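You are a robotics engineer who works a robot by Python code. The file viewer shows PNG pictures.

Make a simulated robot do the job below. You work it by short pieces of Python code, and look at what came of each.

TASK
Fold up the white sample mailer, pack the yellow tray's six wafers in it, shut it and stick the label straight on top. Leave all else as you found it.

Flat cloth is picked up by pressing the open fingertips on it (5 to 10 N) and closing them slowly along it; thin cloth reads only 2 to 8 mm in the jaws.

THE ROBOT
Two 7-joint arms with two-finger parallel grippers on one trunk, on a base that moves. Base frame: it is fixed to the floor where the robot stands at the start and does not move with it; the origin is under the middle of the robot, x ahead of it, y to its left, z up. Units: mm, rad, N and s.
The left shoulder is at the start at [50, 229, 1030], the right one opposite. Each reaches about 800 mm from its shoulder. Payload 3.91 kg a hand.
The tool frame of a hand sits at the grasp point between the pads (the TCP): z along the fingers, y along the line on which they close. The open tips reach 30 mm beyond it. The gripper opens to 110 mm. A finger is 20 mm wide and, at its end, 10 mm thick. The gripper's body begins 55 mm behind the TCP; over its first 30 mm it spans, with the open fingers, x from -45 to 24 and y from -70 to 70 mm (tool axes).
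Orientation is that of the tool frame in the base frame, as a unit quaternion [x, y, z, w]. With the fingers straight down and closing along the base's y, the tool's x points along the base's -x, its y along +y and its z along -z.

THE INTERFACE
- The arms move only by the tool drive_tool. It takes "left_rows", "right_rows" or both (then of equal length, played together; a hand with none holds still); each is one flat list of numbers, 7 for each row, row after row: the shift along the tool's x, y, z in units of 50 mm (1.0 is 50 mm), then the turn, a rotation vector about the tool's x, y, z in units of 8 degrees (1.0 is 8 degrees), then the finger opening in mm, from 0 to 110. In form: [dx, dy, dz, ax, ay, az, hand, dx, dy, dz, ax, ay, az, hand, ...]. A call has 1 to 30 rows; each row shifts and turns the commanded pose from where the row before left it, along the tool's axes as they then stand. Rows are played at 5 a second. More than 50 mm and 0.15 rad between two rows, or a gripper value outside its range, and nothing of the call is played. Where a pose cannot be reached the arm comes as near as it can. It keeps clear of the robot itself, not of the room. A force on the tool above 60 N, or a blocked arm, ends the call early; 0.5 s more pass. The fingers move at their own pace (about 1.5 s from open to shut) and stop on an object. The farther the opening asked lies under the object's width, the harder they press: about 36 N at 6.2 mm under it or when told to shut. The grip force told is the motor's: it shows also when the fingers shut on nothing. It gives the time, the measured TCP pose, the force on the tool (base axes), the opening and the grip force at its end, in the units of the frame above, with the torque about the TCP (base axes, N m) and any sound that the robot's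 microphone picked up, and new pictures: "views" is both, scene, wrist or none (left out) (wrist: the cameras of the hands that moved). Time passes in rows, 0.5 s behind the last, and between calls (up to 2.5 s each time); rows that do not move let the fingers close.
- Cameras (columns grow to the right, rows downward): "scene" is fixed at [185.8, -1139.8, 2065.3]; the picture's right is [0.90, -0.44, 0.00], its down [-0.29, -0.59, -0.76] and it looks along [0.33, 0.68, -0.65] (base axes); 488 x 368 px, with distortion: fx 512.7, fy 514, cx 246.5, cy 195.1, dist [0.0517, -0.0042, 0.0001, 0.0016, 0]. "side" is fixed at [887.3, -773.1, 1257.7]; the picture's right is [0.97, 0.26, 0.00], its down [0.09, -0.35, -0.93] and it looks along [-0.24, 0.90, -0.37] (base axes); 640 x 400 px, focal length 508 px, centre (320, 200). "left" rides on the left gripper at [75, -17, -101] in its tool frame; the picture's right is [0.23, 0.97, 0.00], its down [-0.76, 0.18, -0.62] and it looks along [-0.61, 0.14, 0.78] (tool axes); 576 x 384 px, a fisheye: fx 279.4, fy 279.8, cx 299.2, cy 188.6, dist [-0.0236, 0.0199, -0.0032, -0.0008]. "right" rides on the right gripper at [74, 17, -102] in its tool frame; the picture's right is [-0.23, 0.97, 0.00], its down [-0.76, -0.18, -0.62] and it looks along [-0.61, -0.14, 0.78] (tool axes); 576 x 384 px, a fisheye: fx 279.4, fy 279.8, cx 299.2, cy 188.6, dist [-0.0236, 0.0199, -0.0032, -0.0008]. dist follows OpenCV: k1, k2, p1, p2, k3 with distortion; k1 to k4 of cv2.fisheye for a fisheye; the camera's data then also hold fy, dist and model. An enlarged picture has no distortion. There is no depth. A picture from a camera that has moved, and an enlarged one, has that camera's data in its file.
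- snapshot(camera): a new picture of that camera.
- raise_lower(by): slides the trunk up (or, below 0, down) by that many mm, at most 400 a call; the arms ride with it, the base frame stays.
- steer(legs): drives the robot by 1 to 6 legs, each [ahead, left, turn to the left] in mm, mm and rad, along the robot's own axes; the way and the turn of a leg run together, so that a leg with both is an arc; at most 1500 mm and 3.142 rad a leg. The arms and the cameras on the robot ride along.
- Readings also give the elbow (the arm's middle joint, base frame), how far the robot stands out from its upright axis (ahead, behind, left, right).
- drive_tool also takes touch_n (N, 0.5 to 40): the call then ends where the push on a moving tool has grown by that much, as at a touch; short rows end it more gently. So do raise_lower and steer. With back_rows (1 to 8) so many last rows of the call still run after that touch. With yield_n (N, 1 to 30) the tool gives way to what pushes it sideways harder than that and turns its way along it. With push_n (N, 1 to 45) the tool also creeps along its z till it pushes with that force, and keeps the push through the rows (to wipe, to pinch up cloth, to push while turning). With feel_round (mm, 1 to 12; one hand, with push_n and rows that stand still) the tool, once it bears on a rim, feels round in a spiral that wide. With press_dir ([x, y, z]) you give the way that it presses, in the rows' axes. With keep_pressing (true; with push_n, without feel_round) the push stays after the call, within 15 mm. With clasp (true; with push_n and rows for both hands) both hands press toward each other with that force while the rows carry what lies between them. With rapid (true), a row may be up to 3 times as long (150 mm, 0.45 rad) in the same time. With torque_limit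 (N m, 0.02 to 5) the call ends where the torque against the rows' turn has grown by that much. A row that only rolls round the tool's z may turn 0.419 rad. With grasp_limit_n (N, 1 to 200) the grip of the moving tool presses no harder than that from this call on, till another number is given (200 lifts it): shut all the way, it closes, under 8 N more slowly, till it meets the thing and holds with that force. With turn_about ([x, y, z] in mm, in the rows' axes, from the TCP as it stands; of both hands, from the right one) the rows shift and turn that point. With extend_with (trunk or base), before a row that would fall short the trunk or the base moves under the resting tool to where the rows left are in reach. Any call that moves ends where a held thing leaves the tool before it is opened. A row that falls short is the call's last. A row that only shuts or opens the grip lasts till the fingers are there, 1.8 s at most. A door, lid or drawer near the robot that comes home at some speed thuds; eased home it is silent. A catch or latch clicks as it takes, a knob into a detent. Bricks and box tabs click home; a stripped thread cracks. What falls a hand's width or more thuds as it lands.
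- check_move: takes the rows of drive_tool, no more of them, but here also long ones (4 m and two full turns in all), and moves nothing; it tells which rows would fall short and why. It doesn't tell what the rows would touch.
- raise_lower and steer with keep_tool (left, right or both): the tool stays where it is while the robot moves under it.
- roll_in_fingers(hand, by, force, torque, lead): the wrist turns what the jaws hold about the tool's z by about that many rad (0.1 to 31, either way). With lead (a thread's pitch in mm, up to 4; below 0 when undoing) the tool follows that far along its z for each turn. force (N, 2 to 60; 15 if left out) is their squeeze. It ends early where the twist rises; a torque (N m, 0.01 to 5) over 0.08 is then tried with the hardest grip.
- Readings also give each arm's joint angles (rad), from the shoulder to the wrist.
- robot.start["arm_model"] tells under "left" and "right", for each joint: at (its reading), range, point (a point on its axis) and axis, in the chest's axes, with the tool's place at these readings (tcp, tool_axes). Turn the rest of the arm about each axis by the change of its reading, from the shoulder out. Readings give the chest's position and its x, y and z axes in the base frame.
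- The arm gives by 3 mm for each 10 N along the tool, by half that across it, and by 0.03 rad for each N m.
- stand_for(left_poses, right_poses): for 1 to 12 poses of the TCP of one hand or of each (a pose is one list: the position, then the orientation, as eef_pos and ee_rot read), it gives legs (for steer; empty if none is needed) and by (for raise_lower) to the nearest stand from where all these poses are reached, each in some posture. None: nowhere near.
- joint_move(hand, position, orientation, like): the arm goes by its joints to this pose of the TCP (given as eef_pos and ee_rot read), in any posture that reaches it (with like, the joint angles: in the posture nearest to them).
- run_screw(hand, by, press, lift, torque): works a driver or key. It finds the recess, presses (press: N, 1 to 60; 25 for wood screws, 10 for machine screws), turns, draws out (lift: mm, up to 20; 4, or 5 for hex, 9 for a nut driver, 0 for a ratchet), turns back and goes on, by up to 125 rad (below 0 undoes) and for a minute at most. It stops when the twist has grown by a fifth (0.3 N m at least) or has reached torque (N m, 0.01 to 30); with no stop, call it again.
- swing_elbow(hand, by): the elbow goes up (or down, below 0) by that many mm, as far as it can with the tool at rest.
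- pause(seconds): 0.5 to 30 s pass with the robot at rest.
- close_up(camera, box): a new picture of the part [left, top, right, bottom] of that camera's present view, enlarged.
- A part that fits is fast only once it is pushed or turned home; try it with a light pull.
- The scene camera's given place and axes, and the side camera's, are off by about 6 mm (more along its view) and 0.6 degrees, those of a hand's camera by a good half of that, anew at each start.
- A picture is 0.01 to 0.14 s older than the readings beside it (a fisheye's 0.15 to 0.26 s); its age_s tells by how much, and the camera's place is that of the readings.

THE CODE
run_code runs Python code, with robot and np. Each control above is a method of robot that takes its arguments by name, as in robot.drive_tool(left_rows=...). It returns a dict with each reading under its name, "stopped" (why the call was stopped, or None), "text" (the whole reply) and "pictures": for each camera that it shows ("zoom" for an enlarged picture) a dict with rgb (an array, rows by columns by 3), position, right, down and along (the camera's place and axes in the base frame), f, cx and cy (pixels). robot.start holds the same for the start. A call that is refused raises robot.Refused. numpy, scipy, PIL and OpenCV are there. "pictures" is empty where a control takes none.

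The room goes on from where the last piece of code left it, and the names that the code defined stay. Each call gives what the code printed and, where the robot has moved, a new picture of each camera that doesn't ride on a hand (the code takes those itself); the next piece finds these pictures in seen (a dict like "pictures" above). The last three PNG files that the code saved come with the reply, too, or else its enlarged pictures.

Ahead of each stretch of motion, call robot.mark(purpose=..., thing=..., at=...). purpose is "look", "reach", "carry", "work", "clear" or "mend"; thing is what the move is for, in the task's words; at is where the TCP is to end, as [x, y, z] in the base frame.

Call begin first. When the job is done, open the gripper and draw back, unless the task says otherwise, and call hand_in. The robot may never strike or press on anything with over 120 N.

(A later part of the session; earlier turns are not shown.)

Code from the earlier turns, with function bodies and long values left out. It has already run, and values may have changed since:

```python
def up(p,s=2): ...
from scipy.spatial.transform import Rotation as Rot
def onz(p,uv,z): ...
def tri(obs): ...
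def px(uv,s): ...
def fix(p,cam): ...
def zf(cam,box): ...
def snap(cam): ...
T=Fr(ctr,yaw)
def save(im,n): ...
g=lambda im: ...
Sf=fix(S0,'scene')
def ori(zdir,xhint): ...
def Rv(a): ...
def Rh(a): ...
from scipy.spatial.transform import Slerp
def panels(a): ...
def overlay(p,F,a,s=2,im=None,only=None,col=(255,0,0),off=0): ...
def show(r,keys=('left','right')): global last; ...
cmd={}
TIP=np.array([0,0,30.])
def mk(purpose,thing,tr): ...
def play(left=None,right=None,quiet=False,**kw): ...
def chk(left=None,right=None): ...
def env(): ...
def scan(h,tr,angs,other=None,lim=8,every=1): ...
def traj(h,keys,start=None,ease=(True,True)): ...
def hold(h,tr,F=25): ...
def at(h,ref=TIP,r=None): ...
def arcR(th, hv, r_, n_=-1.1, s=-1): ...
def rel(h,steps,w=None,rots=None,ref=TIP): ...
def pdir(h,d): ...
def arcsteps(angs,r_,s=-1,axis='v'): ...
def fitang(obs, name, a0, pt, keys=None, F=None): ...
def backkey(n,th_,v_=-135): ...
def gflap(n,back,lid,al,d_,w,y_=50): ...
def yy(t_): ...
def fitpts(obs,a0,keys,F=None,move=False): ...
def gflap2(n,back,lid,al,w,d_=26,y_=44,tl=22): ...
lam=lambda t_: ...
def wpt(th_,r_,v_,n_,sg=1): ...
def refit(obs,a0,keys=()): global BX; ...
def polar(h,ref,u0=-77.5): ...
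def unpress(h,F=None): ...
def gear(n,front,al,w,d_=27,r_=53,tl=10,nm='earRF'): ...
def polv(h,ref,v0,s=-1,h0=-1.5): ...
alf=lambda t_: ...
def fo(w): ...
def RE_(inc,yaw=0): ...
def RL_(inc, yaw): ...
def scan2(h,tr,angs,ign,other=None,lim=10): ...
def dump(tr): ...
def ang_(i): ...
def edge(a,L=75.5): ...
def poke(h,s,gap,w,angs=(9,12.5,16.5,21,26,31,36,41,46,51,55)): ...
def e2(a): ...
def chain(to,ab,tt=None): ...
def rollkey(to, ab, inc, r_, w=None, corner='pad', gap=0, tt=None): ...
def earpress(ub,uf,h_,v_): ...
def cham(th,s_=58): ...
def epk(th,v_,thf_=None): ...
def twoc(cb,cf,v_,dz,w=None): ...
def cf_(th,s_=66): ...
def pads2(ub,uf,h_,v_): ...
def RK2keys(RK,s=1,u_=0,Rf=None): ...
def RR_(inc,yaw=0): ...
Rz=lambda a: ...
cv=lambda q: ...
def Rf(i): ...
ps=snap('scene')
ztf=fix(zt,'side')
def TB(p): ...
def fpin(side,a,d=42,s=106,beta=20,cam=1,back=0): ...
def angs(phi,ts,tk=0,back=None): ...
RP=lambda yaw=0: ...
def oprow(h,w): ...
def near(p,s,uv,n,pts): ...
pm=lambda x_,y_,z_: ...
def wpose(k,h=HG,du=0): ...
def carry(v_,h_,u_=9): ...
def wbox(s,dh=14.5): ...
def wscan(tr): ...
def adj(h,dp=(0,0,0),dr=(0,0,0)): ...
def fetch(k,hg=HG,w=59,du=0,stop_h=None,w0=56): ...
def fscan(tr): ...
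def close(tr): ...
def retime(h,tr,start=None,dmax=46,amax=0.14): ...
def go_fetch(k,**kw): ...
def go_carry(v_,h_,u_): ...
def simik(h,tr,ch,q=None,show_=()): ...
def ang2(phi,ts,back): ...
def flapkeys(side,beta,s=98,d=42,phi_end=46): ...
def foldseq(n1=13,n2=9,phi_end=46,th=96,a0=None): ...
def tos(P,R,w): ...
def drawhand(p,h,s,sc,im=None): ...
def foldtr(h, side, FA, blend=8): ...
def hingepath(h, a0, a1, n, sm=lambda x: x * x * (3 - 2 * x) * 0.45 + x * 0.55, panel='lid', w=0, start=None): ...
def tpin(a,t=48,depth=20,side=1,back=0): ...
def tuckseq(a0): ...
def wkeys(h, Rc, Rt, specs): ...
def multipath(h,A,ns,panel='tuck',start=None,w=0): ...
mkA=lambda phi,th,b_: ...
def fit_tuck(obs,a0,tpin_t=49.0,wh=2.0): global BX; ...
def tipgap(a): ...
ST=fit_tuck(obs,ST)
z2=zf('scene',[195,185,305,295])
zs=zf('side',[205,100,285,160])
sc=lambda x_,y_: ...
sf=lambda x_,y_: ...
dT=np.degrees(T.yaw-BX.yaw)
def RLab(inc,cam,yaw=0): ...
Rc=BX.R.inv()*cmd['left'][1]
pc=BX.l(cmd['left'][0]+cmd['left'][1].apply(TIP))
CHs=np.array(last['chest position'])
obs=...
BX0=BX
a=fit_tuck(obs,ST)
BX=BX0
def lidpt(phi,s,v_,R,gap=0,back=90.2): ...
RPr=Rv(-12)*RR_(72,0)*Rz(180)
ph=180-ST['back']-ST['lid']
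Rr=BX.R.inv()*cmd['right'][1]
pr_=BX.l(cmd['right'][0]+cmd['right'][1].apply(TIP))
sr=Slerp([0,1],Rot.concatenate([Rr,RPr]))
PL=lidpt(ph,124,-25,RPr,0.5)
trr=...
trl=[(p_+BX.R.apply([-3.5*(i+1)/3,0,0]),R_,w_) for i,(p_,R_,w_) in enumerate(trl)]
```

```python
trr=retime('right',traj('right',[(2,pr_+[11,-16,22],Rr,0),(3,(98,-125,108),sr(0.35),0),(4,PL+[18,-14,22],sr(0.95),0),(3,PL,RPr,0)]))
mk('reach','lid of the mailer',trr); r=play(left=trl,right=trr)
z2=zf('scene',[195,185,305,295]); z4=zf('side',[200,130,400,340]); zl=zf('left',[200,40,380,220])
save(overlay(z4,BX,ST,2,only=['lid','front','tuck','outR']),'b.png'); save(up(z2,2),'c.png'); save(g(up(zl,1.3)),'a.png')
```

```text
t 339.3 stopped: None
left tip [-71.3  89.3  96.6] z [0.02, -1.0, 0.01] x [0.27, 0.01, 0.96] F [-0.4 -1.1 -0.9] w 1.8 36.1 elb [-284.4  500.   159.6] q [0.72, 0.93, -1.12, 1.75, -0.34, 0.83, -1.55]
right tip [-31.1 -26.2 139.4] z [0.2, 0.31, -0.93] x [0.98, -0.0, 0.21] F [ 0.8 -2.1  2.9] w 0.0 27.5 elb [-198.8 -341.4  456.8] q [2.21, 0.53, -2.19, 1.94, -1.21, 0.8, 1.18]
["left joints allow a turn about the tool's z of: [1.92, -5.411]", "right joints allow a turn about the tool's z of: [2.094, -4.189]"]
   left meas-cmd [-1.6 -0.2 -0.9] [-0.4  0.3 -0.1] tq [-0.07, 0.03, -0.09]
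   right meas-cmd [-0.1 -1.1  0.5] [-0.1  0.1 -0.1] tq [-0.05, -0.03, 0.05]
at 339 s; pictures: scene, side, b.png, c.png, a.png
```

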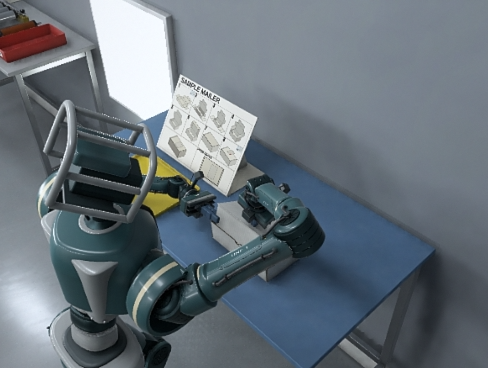

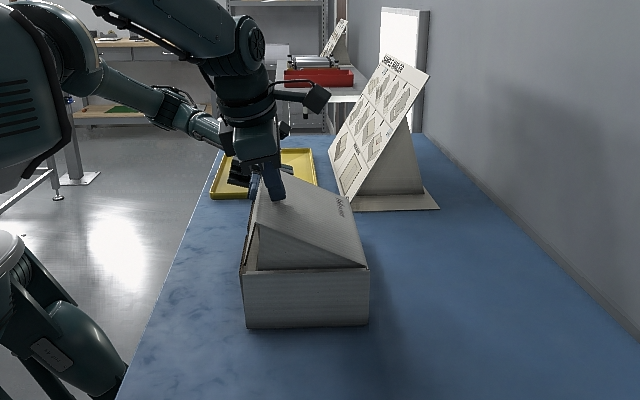

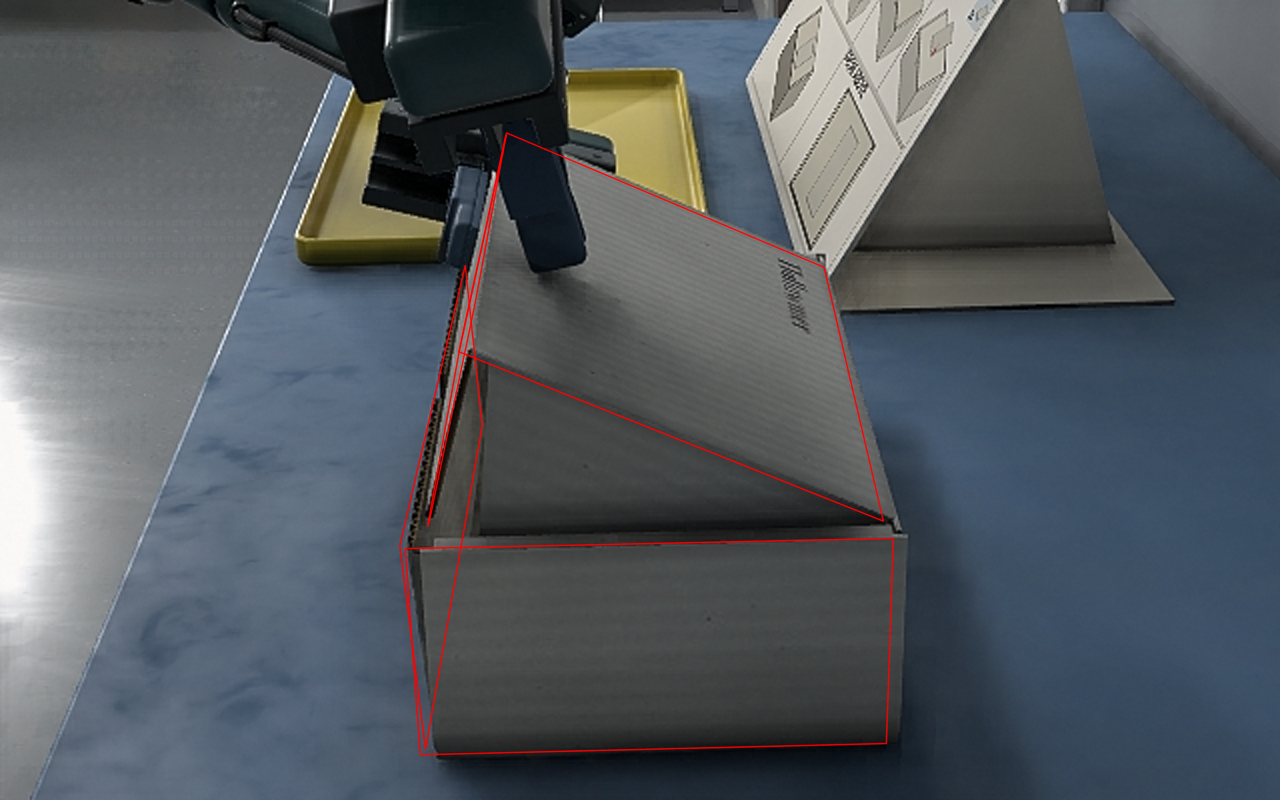

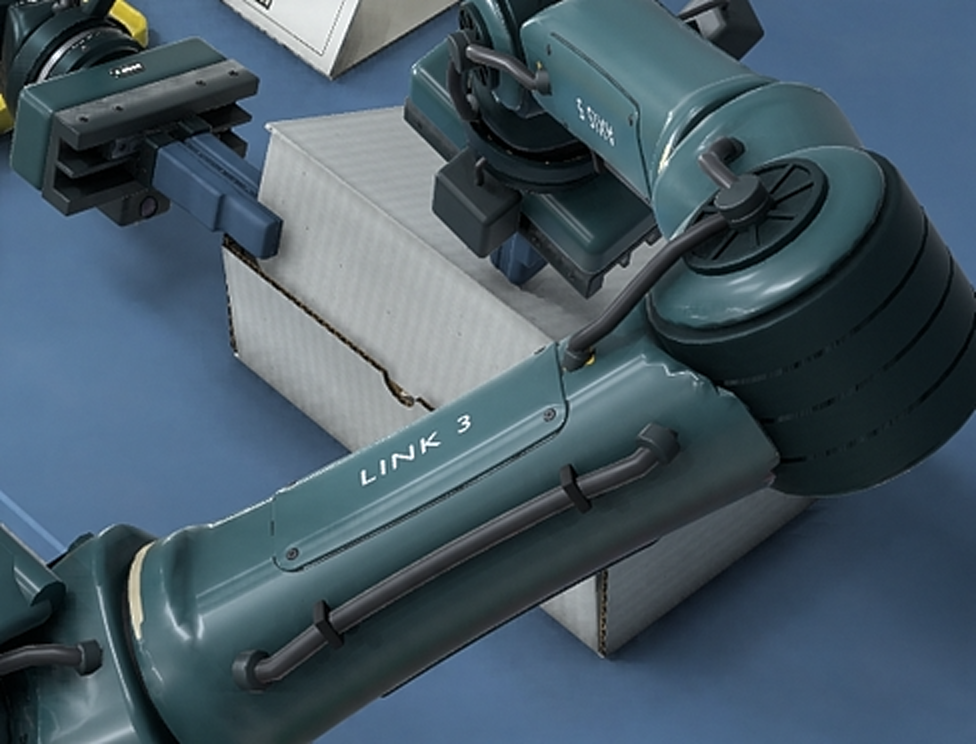

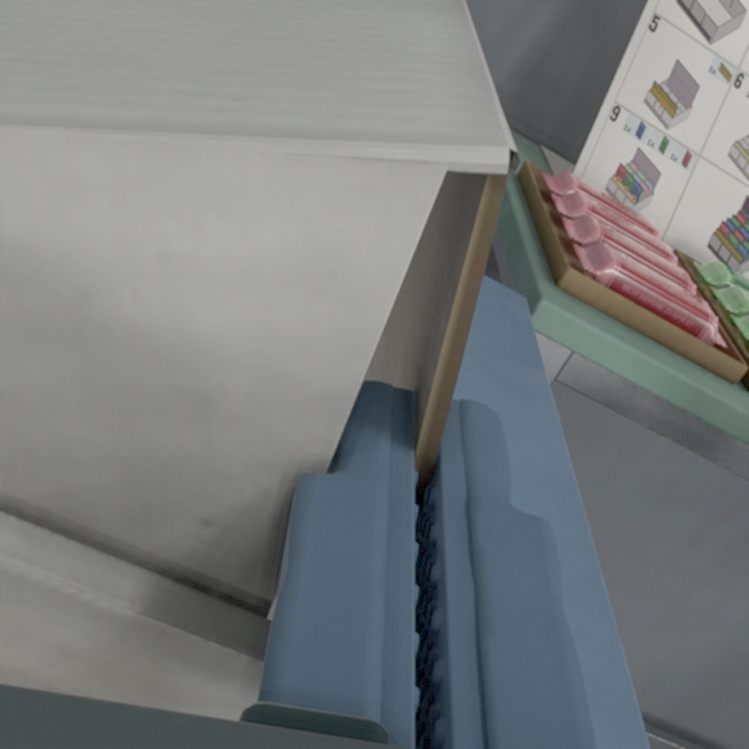

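```python
obs=[near(z4,2,(436,755),'outR',pm(0,79,-1.5)),near(z4,2,(900,744),'outR',pm(0,79,-1.5)),near(z4,2,(420,550),'outR',pm(79.5,79,-1.5)),near(z4,2,(906,536),'outR',pm(79.5,79,-1.5)),near(z4,2,(411,543),'front',pm(78,123.5,0)),
 near(z4,2,(471,351),'lid',pm(151.5,115,-1)),near(z4,2,(823,259),'back',pm(79,123.5,0)),near(z4,2,(898,526),'back',pm(79,123.5,0)),near(z2,2,(225,244),'front',pm(78,123.5,0)),near(z2,2,(268,126),'lid',pm(151.5,115,-1)),near(z2,2,(234,353),'front',pm(0,123.5,0)),near(z2,2,(601,653),'front',pm(0,123.5,0))]
ST.update(refit(obs,ST,['front','back','lid'])); ph=180-ST['back']-ST['lid']
Rc=BX.R.inv()*cmd['left'][1]; pc=BX.l(cmd['left'][0]+cmd['left'][1].apply(TIP)); nl=Rc.apply([0,1,0]); nl=nl*np.sign(-nl[0]); print(pc,nl)
s0=[(cmd['left'][0]+BX.R.apply(nl*1.0),cmd['left'][1],7.5)]; s0+=[s0[0]]
trl=s0+traj('left',[(2,pc+nl*1.5+[0,14,0.5],Rc,7.5),(2,pc+nl*1.5+[0,48,3],Rc,10)],start=s0[0])
mk('clear','tuck flap of the mailer',trl); r=play(left=trl); show(r,('right',))
z2=zf('scene',[195,185,305,295]); z4=zf('side',[200,130,400,340]); pl=snap('left')
save(overlay(z4,BX,ST,2,only=['lid','front','tuck','outR']),'b.png'); save(up(z2,2),'c.png'); save(g(up(pl,2)),'a.png')
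```

```text
{'front': 86.7, 'back': 90.4, 'lid': 64.9, 'du': 2.9, 'dv': 1.0, 'dyaw': 0.9} [-1.   1.   0.  -1.4 -0.2  0.3  0.8  0.2  0.4  2.7  0.   0.4 -0.2 -0.9  0.8  2.6 -1.4 -1.4 -1.8 -1.1  1.7  0.5 -1.8 -1.3]
BX in T [11.2  1.   0.6] -0.38
[-71.   89.7  97.2] [-1.  -0.   0.3]
t 341.1 stopped: None
left tip [-73.5 137.1 100.7] z [0.01, -1.0, 0.01] x [0.27, 0.01, 0.96] F [-0.2  0.6  0. ] w 9.5 0.0 elb [-306.   517.6  174. ] q [0.69, 1.03, -1.07, 1.73, -0.3, 0.94, -1.57]
["left joints allow a turn about the tool's z of: [1.92, -5.236]"]
   left meas-cmd [-1.1 -0.5 -0.1] [-0.2  0.3  0.1] tq [0.01, -0.01, -0.02]
t 341.1 stopped: None
right tip [-35.  -26.6 139.4] z [0.2, 0.31, -0.93] x [0.98, -0.02, 0.2] F [0.3 0.6 2.2] w 0.0 28.1 elb [-201.6 -340.1  455.1] q [2.2, 0.53, -2.19, 1.94, -1.21, 0.8, 1.18]
["left joints allow a turn about the tool's z of: [1.92, -5.236]"]
at 341 s; pictures: scene, side, b.png, c.png, a.png
```

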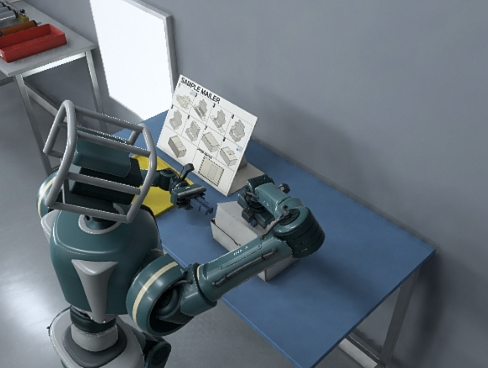

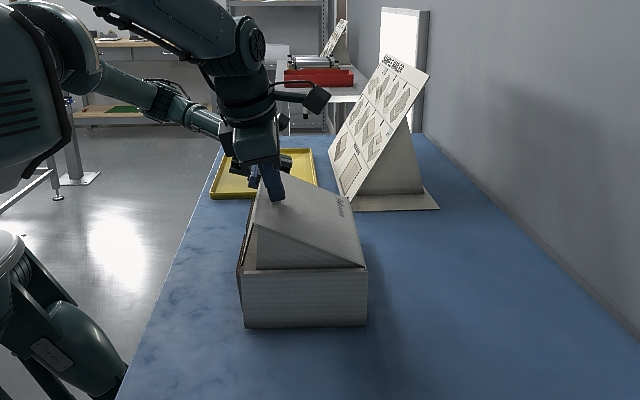

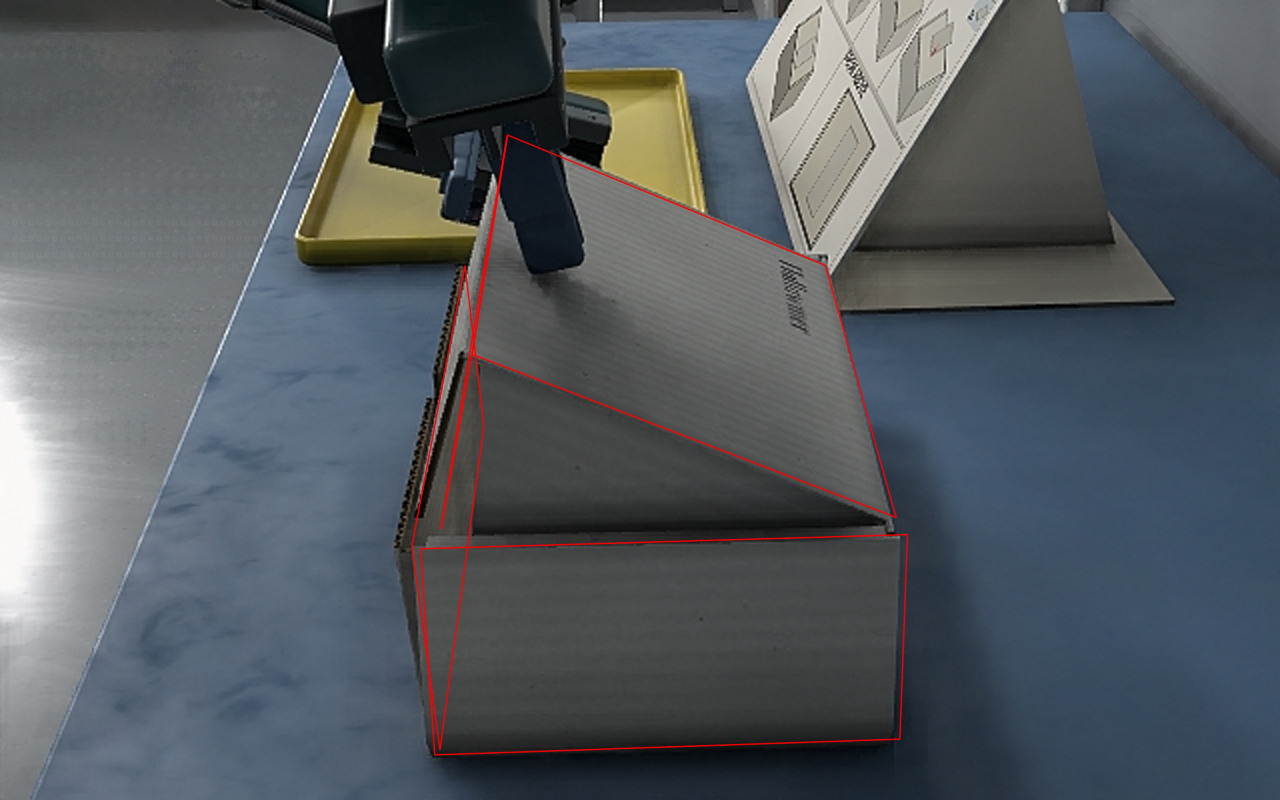

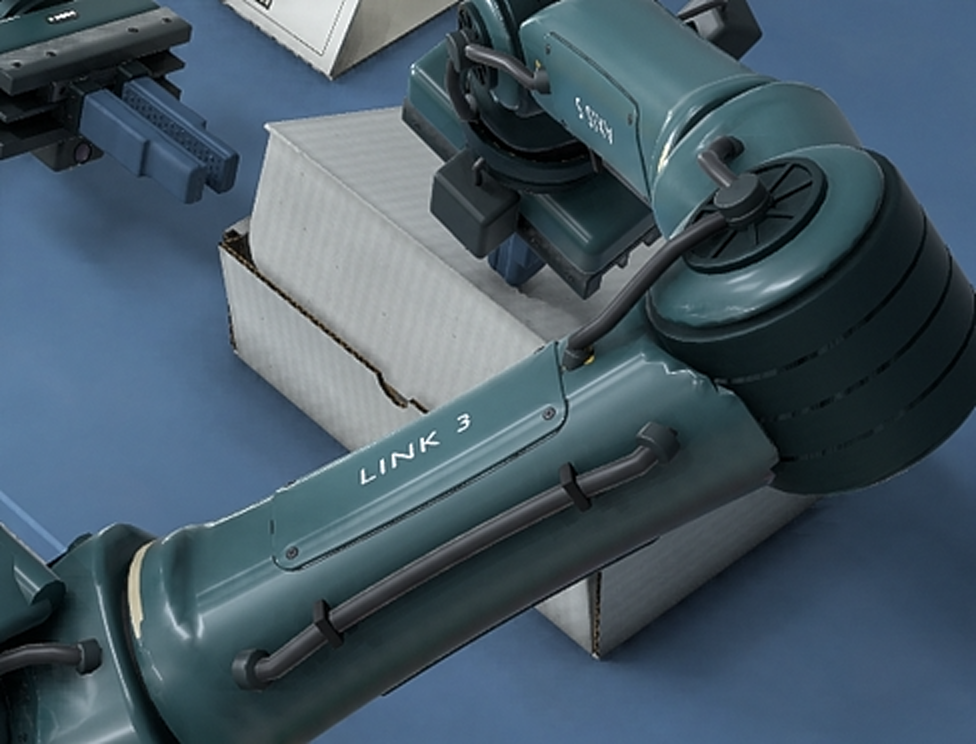

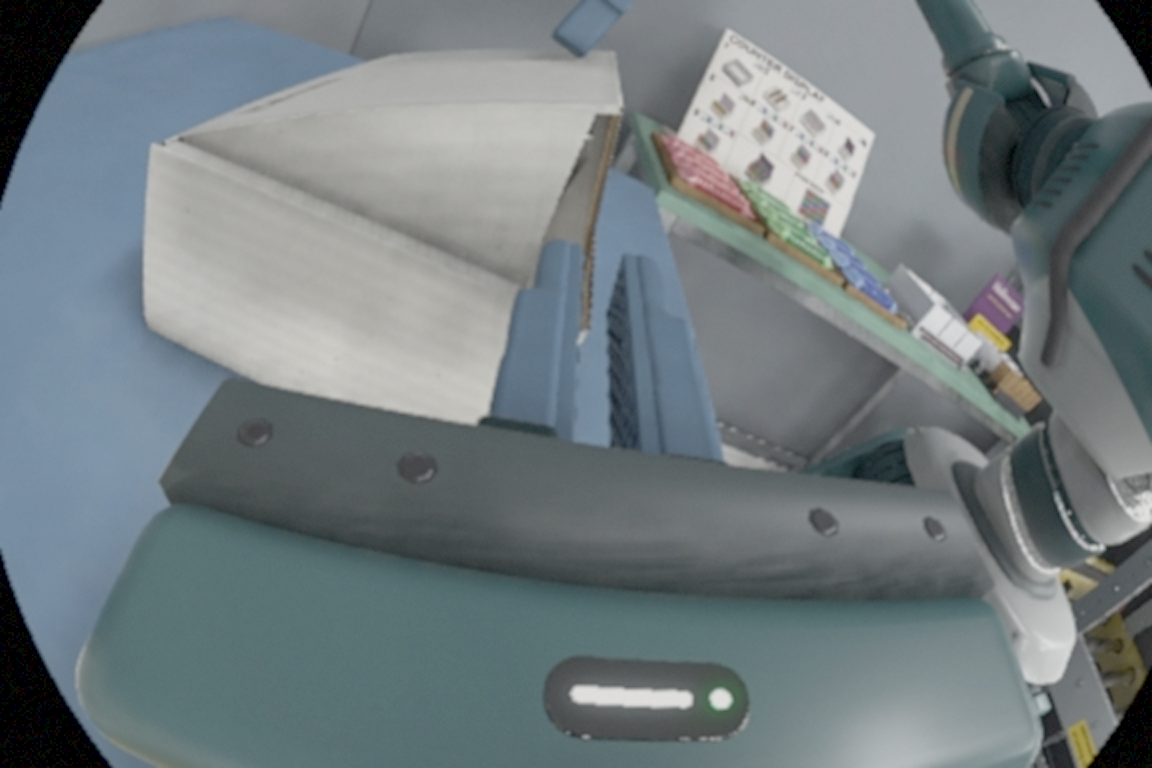

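```python
RP2=RR_(72,0)*Rz(180); sr=Slerp([0,1],Rot.concatenate([RPr,RP2]))
pc_r=BX.l(cmd['right'][0]+cmd['right'][1].apply(TIP)); ss=np.linspace(100,150,101); s_=ss[np.argmin([np.linalg.norm((lidpt(ph,q,-25,RPr)-pc_r)[[0,2]]) for q in ss])]; off=pc_r-lidpt(ph,s_,pc_r[1],RPr); print(s_,off)
ks=[0.06,0.17,0.31,0.46,0.61,0.75,0.86,0.94,1.0]
trr=[tos(lidpt(ph+(-0.6-ph)*k,s_,pc_r[1],sr(k))+off*(1-k)+[-1.2*k,0,0],sr(k),0) for k in ks]
print(np.round([BX.l(s[0]+s[1].apply(TIP)) for s in trr],1)); chk(right=trr)
mk('work','lid of the mailer',trr); r=play(right=trr)
a=mkA(0,90,90.2); z2=zf('scene',[195,185,305,295]); z4=zf('side',[220,170,400,340]); pl=snap('left')
save(up(z4,2),'b.png'); save(up(z2,2),'c.png'); save(overlay(pl,BX,a,2,only=['lid']),'a.png')
```

```text
127.0 [ 0.1  0.  -0. ]
[[-36.  -25.5 135.7]
 [-39.  -25.5 129.7]
 [-42.3 -25.5 121.8]
 [-45.4 -25.5 113.2]
 [-47.8 -25.5 104.2]
 [-49.5 -25.5  95.8]
 [-50.4 -25.5  89. ]
 [-50.8 -25.5  84.1]
 [-51.  -25.5  80.5]]
every row is in reach
t 343.3 stopped: None
right tip [-50.6 -27.4  80.8] z [0.0, 0.31, -0.95] x [1.0, 0.0, 0.0] F [ 1.1 -0.7  3.4] w 0.0 28.5 elb [-170.7 -332.7  413.9] q [2.02, 0.51, -2.17, 1.84, -1.09, 0.85, 1.05]
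["right joints allow a turn about the tool's z of: [2.269, -4.189]"]
   right meas-cmd [ 0.4 -1.9  0.2] [ 0. -0.  0.] tq [0.02, -0.04, -0.03]
at 343 s; pictures: scene, side, b.png, c.png, a.png
```

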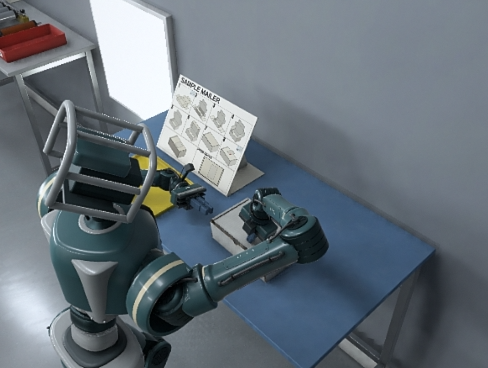

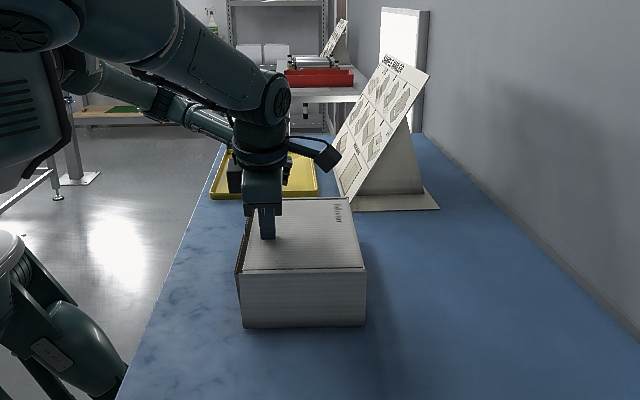

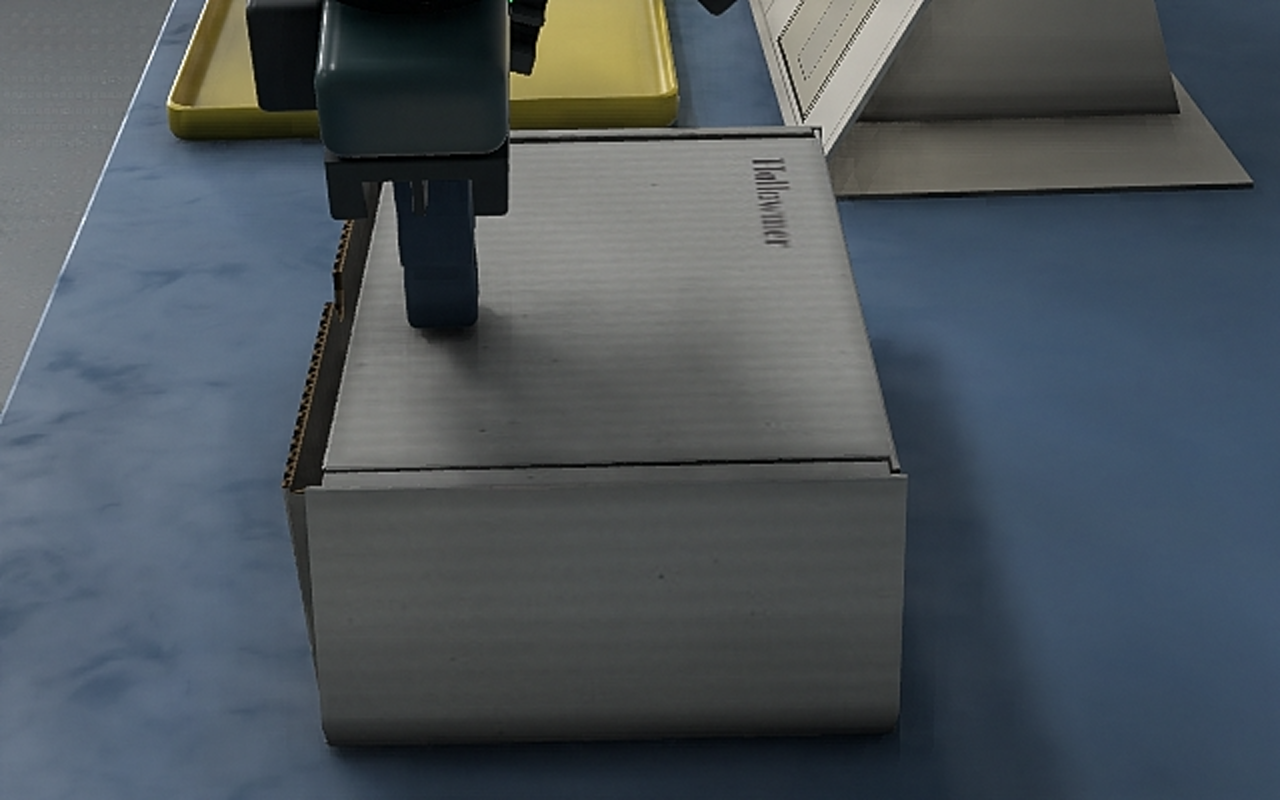

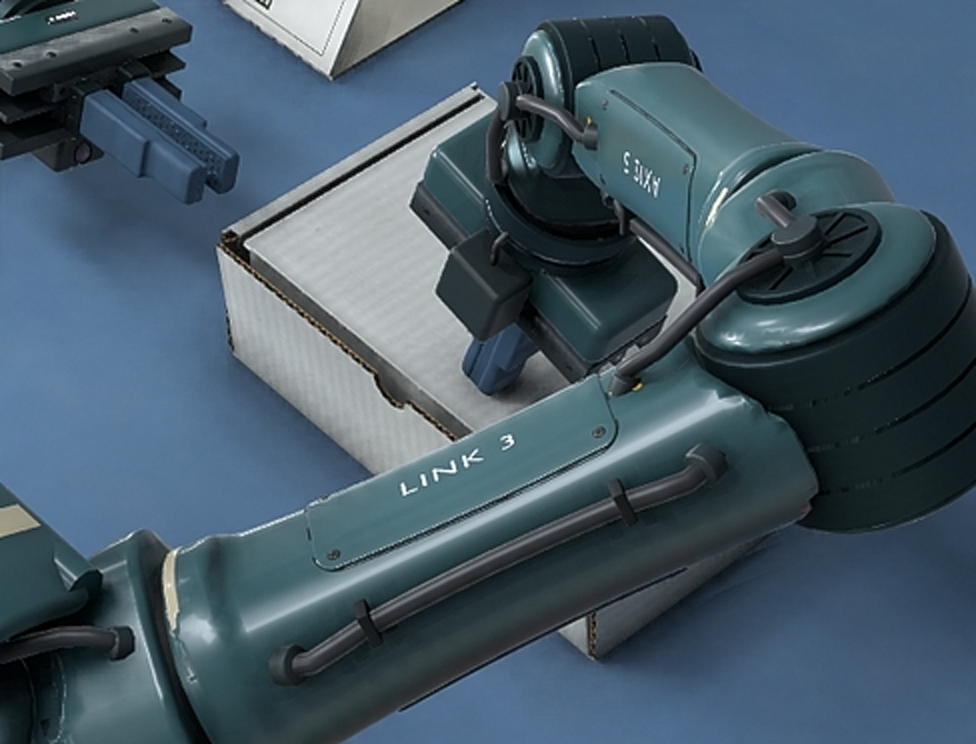

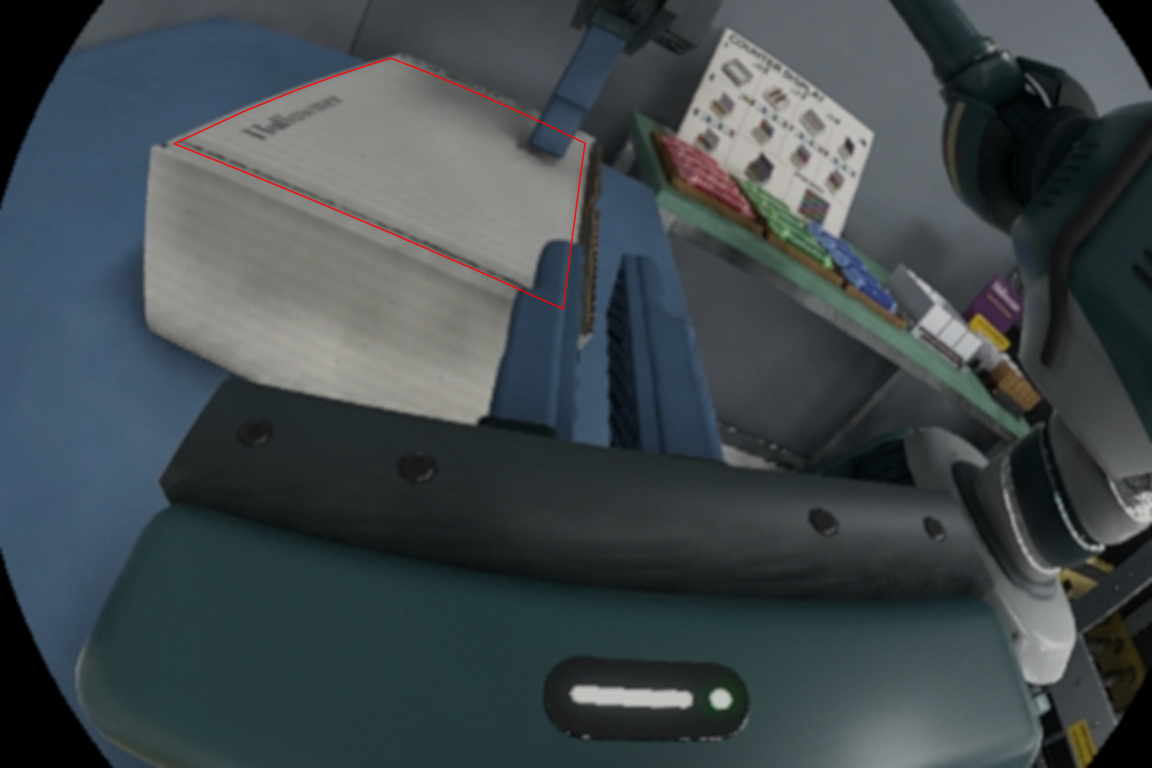

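```python
tr=rel('right',[(0,0,-3),(0,0,-3),(0,0,-3)])
mk('work','lid of the mailer',tr); r=play(right=tr,touch_n=7)
z4=zf('side',[220,170,400,340]); save(up(z4,2),'b.png')
# stands for the label
Rg=RLab(0,1,np.degrees(T.yaw-BX.yaw)); ps_=lambda P,R:[float(v_) for v_ in np.r_[tos(P,R,0)[0],(BX.R*R).as_quat()]]
for cam in (1,-1):
    print(cam,robot.stand_for(left_poses=[ps_(TB((-196,753,72)),RLab(0,cam)),ps_(TB((-245,753,80)),RLab(0,cam)),ps_(np.array([-40,-20,91.]),RLab(8,cam)),ps_(np.array([-90,-20,95.]),RLab(8,cam))],right_poses=[ps_(np.array([45,-20,82.]),RP2)])['text'])
```

```text
t 344.7 stopped: stopped in row 3 (right hand): the force on the tool changed by as much as was asked; the commanded pose now lies on the row's line, as far along as the tool got
right tip [-51.1 -26.4  78.2] z [0.0, 0.31, -0.95] x [1.0, 0.0, 0.0] F [ 0.5 -0.3  3.7] w 0.0 27.8 elb [-170.1 -332.1  410.9] q [2.02, 0.51, -2.18, 1.84, -1.1, 0.84, 1.05]
["right joints allow a turn about the tool's z of: [2.269, -4.189]", "stopped in row 3 (right hand): the force on the tool changed by as much as was asked; the commanded pose now lies on the row's line, as far along as the tool got"]
   right meas-cmd [0. 0. 0.] [0. 0. 0.] tq [-0.03, -0.01, 0.04]
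1 legs: [[0.0, 75.0, 0.0]]
by: 0.0
-1 legs: [[0.0, 75.0, 0.0]]
by: -100.0
at 345 s; pictures: scene, side, b.png
```

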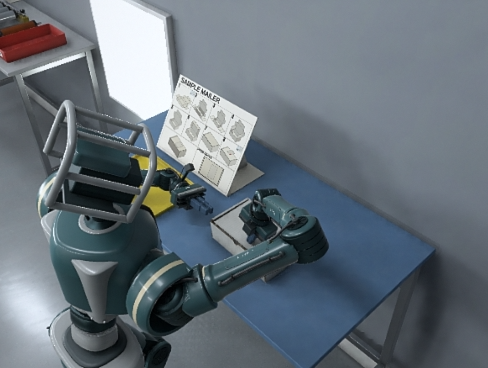

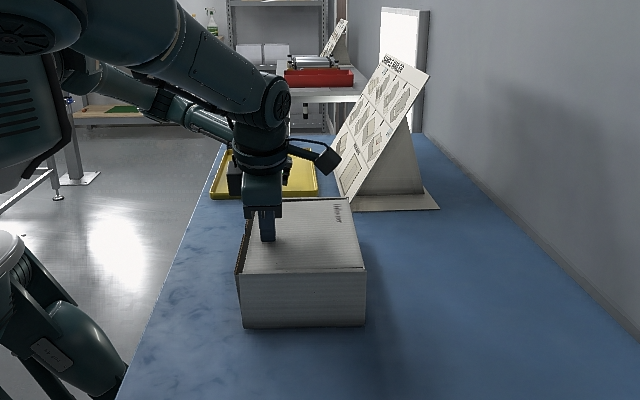

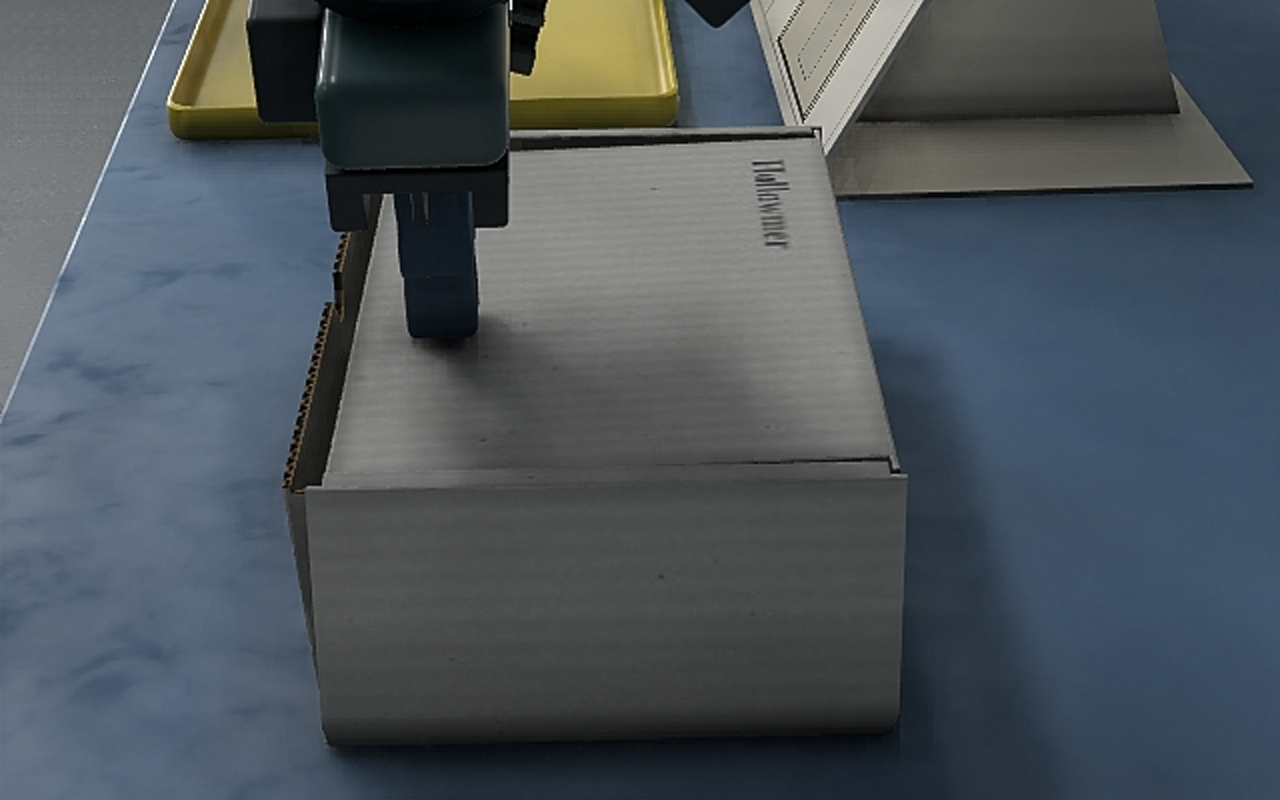

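```python
ST.update(tuck=91,lid=91.5,back=90.2,front=84.4)
obs=[near(z4,2,(328,743),'outR',pm(0,79,-1.5)),near(z4,2,(897,733),'outR',pm(0,79,-1.5)),near(z4,2,(306,490),'outR',pm(79.5,79,-1.5)),near(z4,2,(906,475),'outR',pm(79.5,79,-1.5)),near(z4,2,(287,485),'front',pm(78,123.5,0)),
 near(z4,2,(818,132),'back',pm(79,123.5,0)),near(z4,2,(896,464),'back',pm(79,123.5,0)),near(z2,2,(219,247),'front',pm(78,123.5,0)),near(z2,2,(234,353),'front',pm(0,123.5,0)),near(z2,2,(594,655),'front',pm(0,123.5,0)),near(z2,2,(474,87),'back',pm(79,123.5,0))]
ST.update(refit(obs,ST,['front','back']))
Rc=BX.R.inv()*cmd['left'][1]; pc=BX.l(cmd['left'][0]+cmd['left'][1].apply(TIP)); RW=ori((0,-np.cos(.25),-np.sin(.25)),(0,0,1))
trl=traj('left',[(3,(-102,134,80),Slerp([0,1],Rot.concatenate([Rc,RW]))(.7),0),(3,(-101,104,65),RW,0),(4,(-87.5,103,65),RW,0)])
trr=rel('right',[(0,0,-2),(0,0,-2),(0,0,-1)])
scan('left',trl,ST,lim=8); chk(left=trl,right=trr)
```

```text
{'front': 84.9, 'back': 90.7, 'du': -2.2, 'dv': 0.2, 'dyaw': -0.8} [-2.   0.8  1.5 -1.6 -0.1 -0.1  1.4  0.7  0.2  1.3 -0.9 -0.8  0.8  2.9 -1.7 -2.1  0.4  0.1 -2.5 -0.8  0.1  0.1]
BX in T [9.  1.2 0.6] -1.18
3 [(5.7, 'f-', 'front'), (7.5, 'f-', 'earLF')]
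4 [(5.3, 'f-', 'front'), (7.1, 'f-', 'earLF')]
5 [(5.0, 'f-', 'front'), (6.7, 'f-', 'earLF'), (7.0, 'F-', 'outL'), (7.2, 'F-', 'earLF')]
6 [(2.7, 'f-', 'front'), (4.4, 'f-', 'earLF'), (4.7, 'F-', 'outL'), (6.7, 'F-', 'earLF'), (7.7, 'F-', 'front')]
7 [(-1.7, 'f-', 'front'), (0.0, 'f-', 'earLF'), (2.8, 'F-', 'outL'), (4.3, 'F-', 'topL'), (5.3, 'f-', 'outL')]
8 [(-6.1, 'f-', 'front'), (-4.4, 'f-', 'earLF'), (0.9, 'f-', 'outL'), (2.6, 'F-', 'outL'), (3.7, 'F-', 'topL')]
9 [(-6.8, 'f-', 'earLF'), (-6.4, 'f-', 'front'), (-1.5, 'f-', 'outL'), (1.5, 'f+', 'front'), (1.7, 'f-', 'tuck')]
every row is in reach
at 345 s; pictures: scene, side
```

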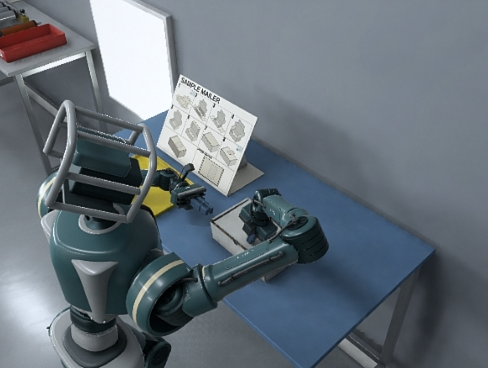

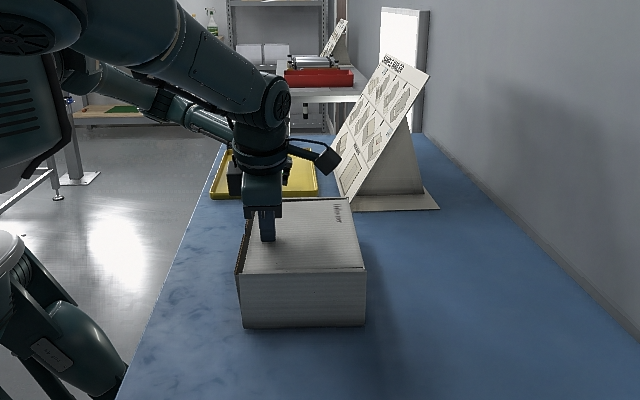

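```python
RW=Rh(8)*ori((0,-np.cos(.25),-np.sin(.25)),(0,0,1))
trl=traj('left',[(3,(-102,134,80),Slerp([0,1],Rot.concatenate([Rc,RW]))(.7),0),(3,(-100,104,65),RW,0),(4,(-85,103,65),RW,0)])
mk('work','front wall of the mailer',trl); r=play(left=trl,right=trr)
z2=zf('scene',[195,185,305,295]); z4=zf('side',[220,170,400,340]); save(up(z4,2),'b.png'); save(up(z2,2),'c.png')
```

```text
t 347.2 stopped: None
left tip [-88.5 102.   66. ] z [0.13, -0.96, -0.24] x [0.04, -0.24, 0.97] F [-3.4  0.9  1.3] w 0.0 27.5 elb [-305.3  524.3  185.6] q [0.74, 1.07, -1.18, 1.95, -0.64, 0.6, -1.54]
right tip [-49.1 -26.3  77. ] z [0.01, 0.31, -0.95] x [1.0, 0.01, 0.01] F [ 1.8 -1.8 10.5] w 0.0 27.5 elb [-170.1 -332.1  410.9] q [2.01, 0.51, -2.18, 1.84, -1.11, 0.84, 1.06]
["left joints allow a turn about the tool's z of: [1.745, -5.585]", "right joints allow a turn about the tool's z of: [2.269, -4.189]"]
   left meas-cmd [-3.4 -1.   0.8] [-0.4  0.2 -0.1] tq [-0.06, -0.02, -0.06]
   right meas-cmd [-0.8  1.   3.8] [-0.1 -0.4 -0.2] tq [-0.05, -0.06, 0.02]
at 347 s; pictures: scene, side, b.png, c.png
```

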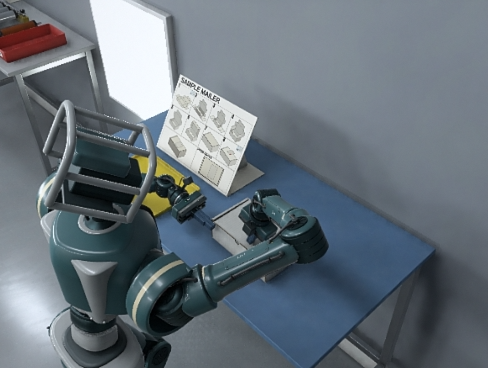

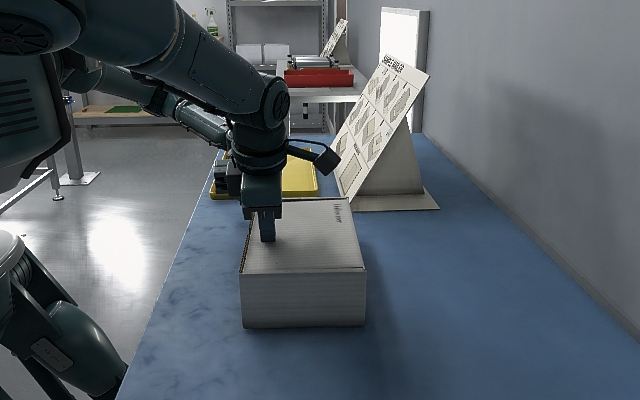

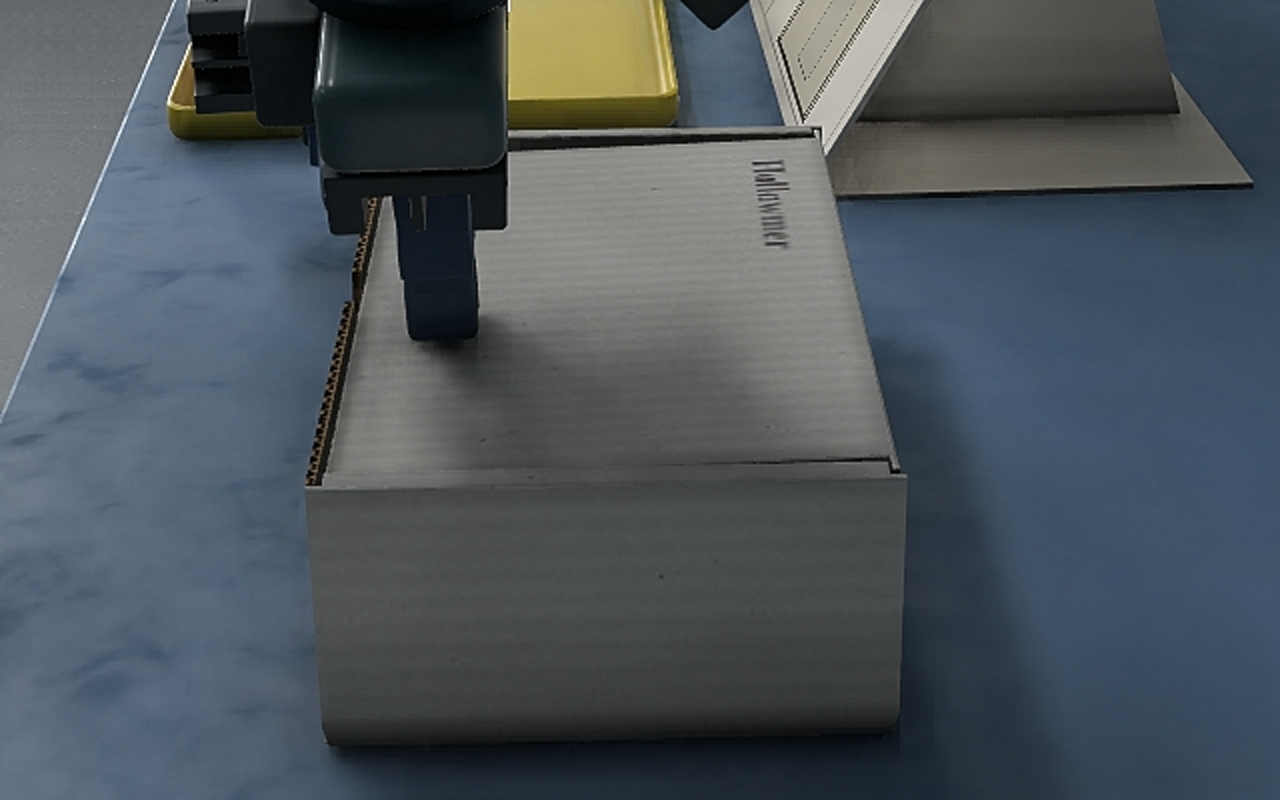

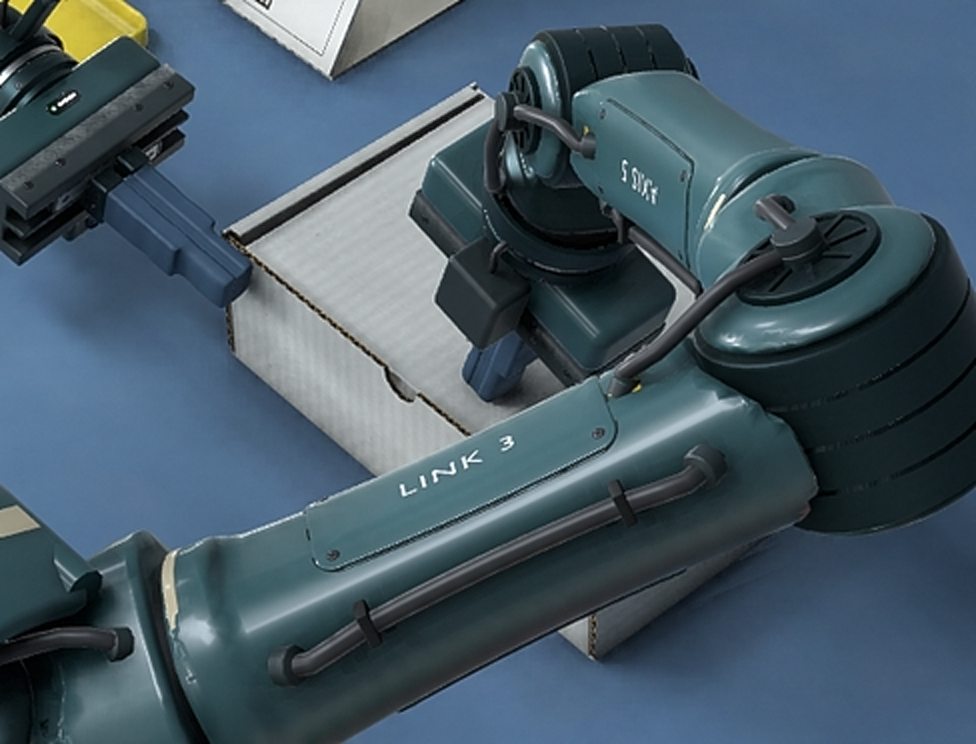

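```python
dT=np.degrees(T.yaw-BX.yaw); Rc=BX.R.inv()*cmd['left'][1]; pc=BX.l(cmd['left'][0]+cmd['left'][1].apply(TIP))
def lab_out(cam):
    Rg=RLab(0,cam,dT); sl=Slerp([0,1],Rot.concatenate([Rc,Rg]))
    return traj('left',[(2,pc+[-14,10,8],Rc,0),(9,(-105,400,130),sl(0.3),20),(12,TB((-250,745,80)),Rg,26),(3,TB((-196,753,72)),Rg,26)])
for cam in (1,-1):
    t1=lab_out(cam); print('cam',cam); chk(left=t1)
    Rg=RLab(0,cam,dT)
    for ym,um in ((0,-90),(-35,-90),(35,-90)):
        t2=traj('left',[(3,TB((-215,745,105)),Rg,0),(9,(um,420,150),RLab(8,cam,ym),0),(6,(-45,170,130),RLab(8,cam,ym*0.5),0),(6,(-40,-20,91),RLab(8,cam),0)],start=t1[-1])
        print('  ',ym,end=' '); chk(left=t1[::2]+[t1[-1]]+t2[::2]+[t2[-1]])
```

```text
cam 1
every row is in reach
   0 left hand would fall short: row 22, 23, 24, 25, 26, 27 (row 22: joint 4 at its end (1 is at the shoulder); short by 91.0 mm and 0.0 rad; another posture of the arm reaches the last pose; with extend_with the robot looks for a place from which the rows are in reach)
   -35 every row is in reach
   35 left hand would fall short: row 20, 21, 22, 23, 24, 25, 26, 27 (row 20: joint 4 at its end (1 is at the shoulder); short by 34.0 mm and 0.052 rad; another posture of the arm reaches the last pose; with extend_with the robot looks for a place from which the rows are in reach)
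cam -1
every row is in reach
   0 left hand would fall short: row 12, 14, 22, 23, 24, 25, 26, 27 (row 12: joint 2, 7 at its end (1 is at the shoulder); short by 3.0 mm and 0.035 rad; another posture of the arm reaches the last pose; with extend_with the robot looks for a place from which the rows are in reach)
   -35 left hand would fall short: row 12, 14 (row 12: joint 2, 7 at its end (1 is at the shoulder); short by 3.0 mm and 0.035 rad; another posture of the arm reaches the last pose; with extend_with the robot looks for a place from which the rows are in reach)
   35 left hand would fall short: row 12, 14, 17, 18, 19, 20, 21, 22, 23, 24, 25, 26, 27 (row 12: joint 2, 7 at its end (1 is at the shoulder); short by 3.0 mm and 0.035 rad; another posture of the arm reaches the last pose; with extend_with the robot looks for a place from which the rows are in reach)
at 347 s; pictures: scene, side
```

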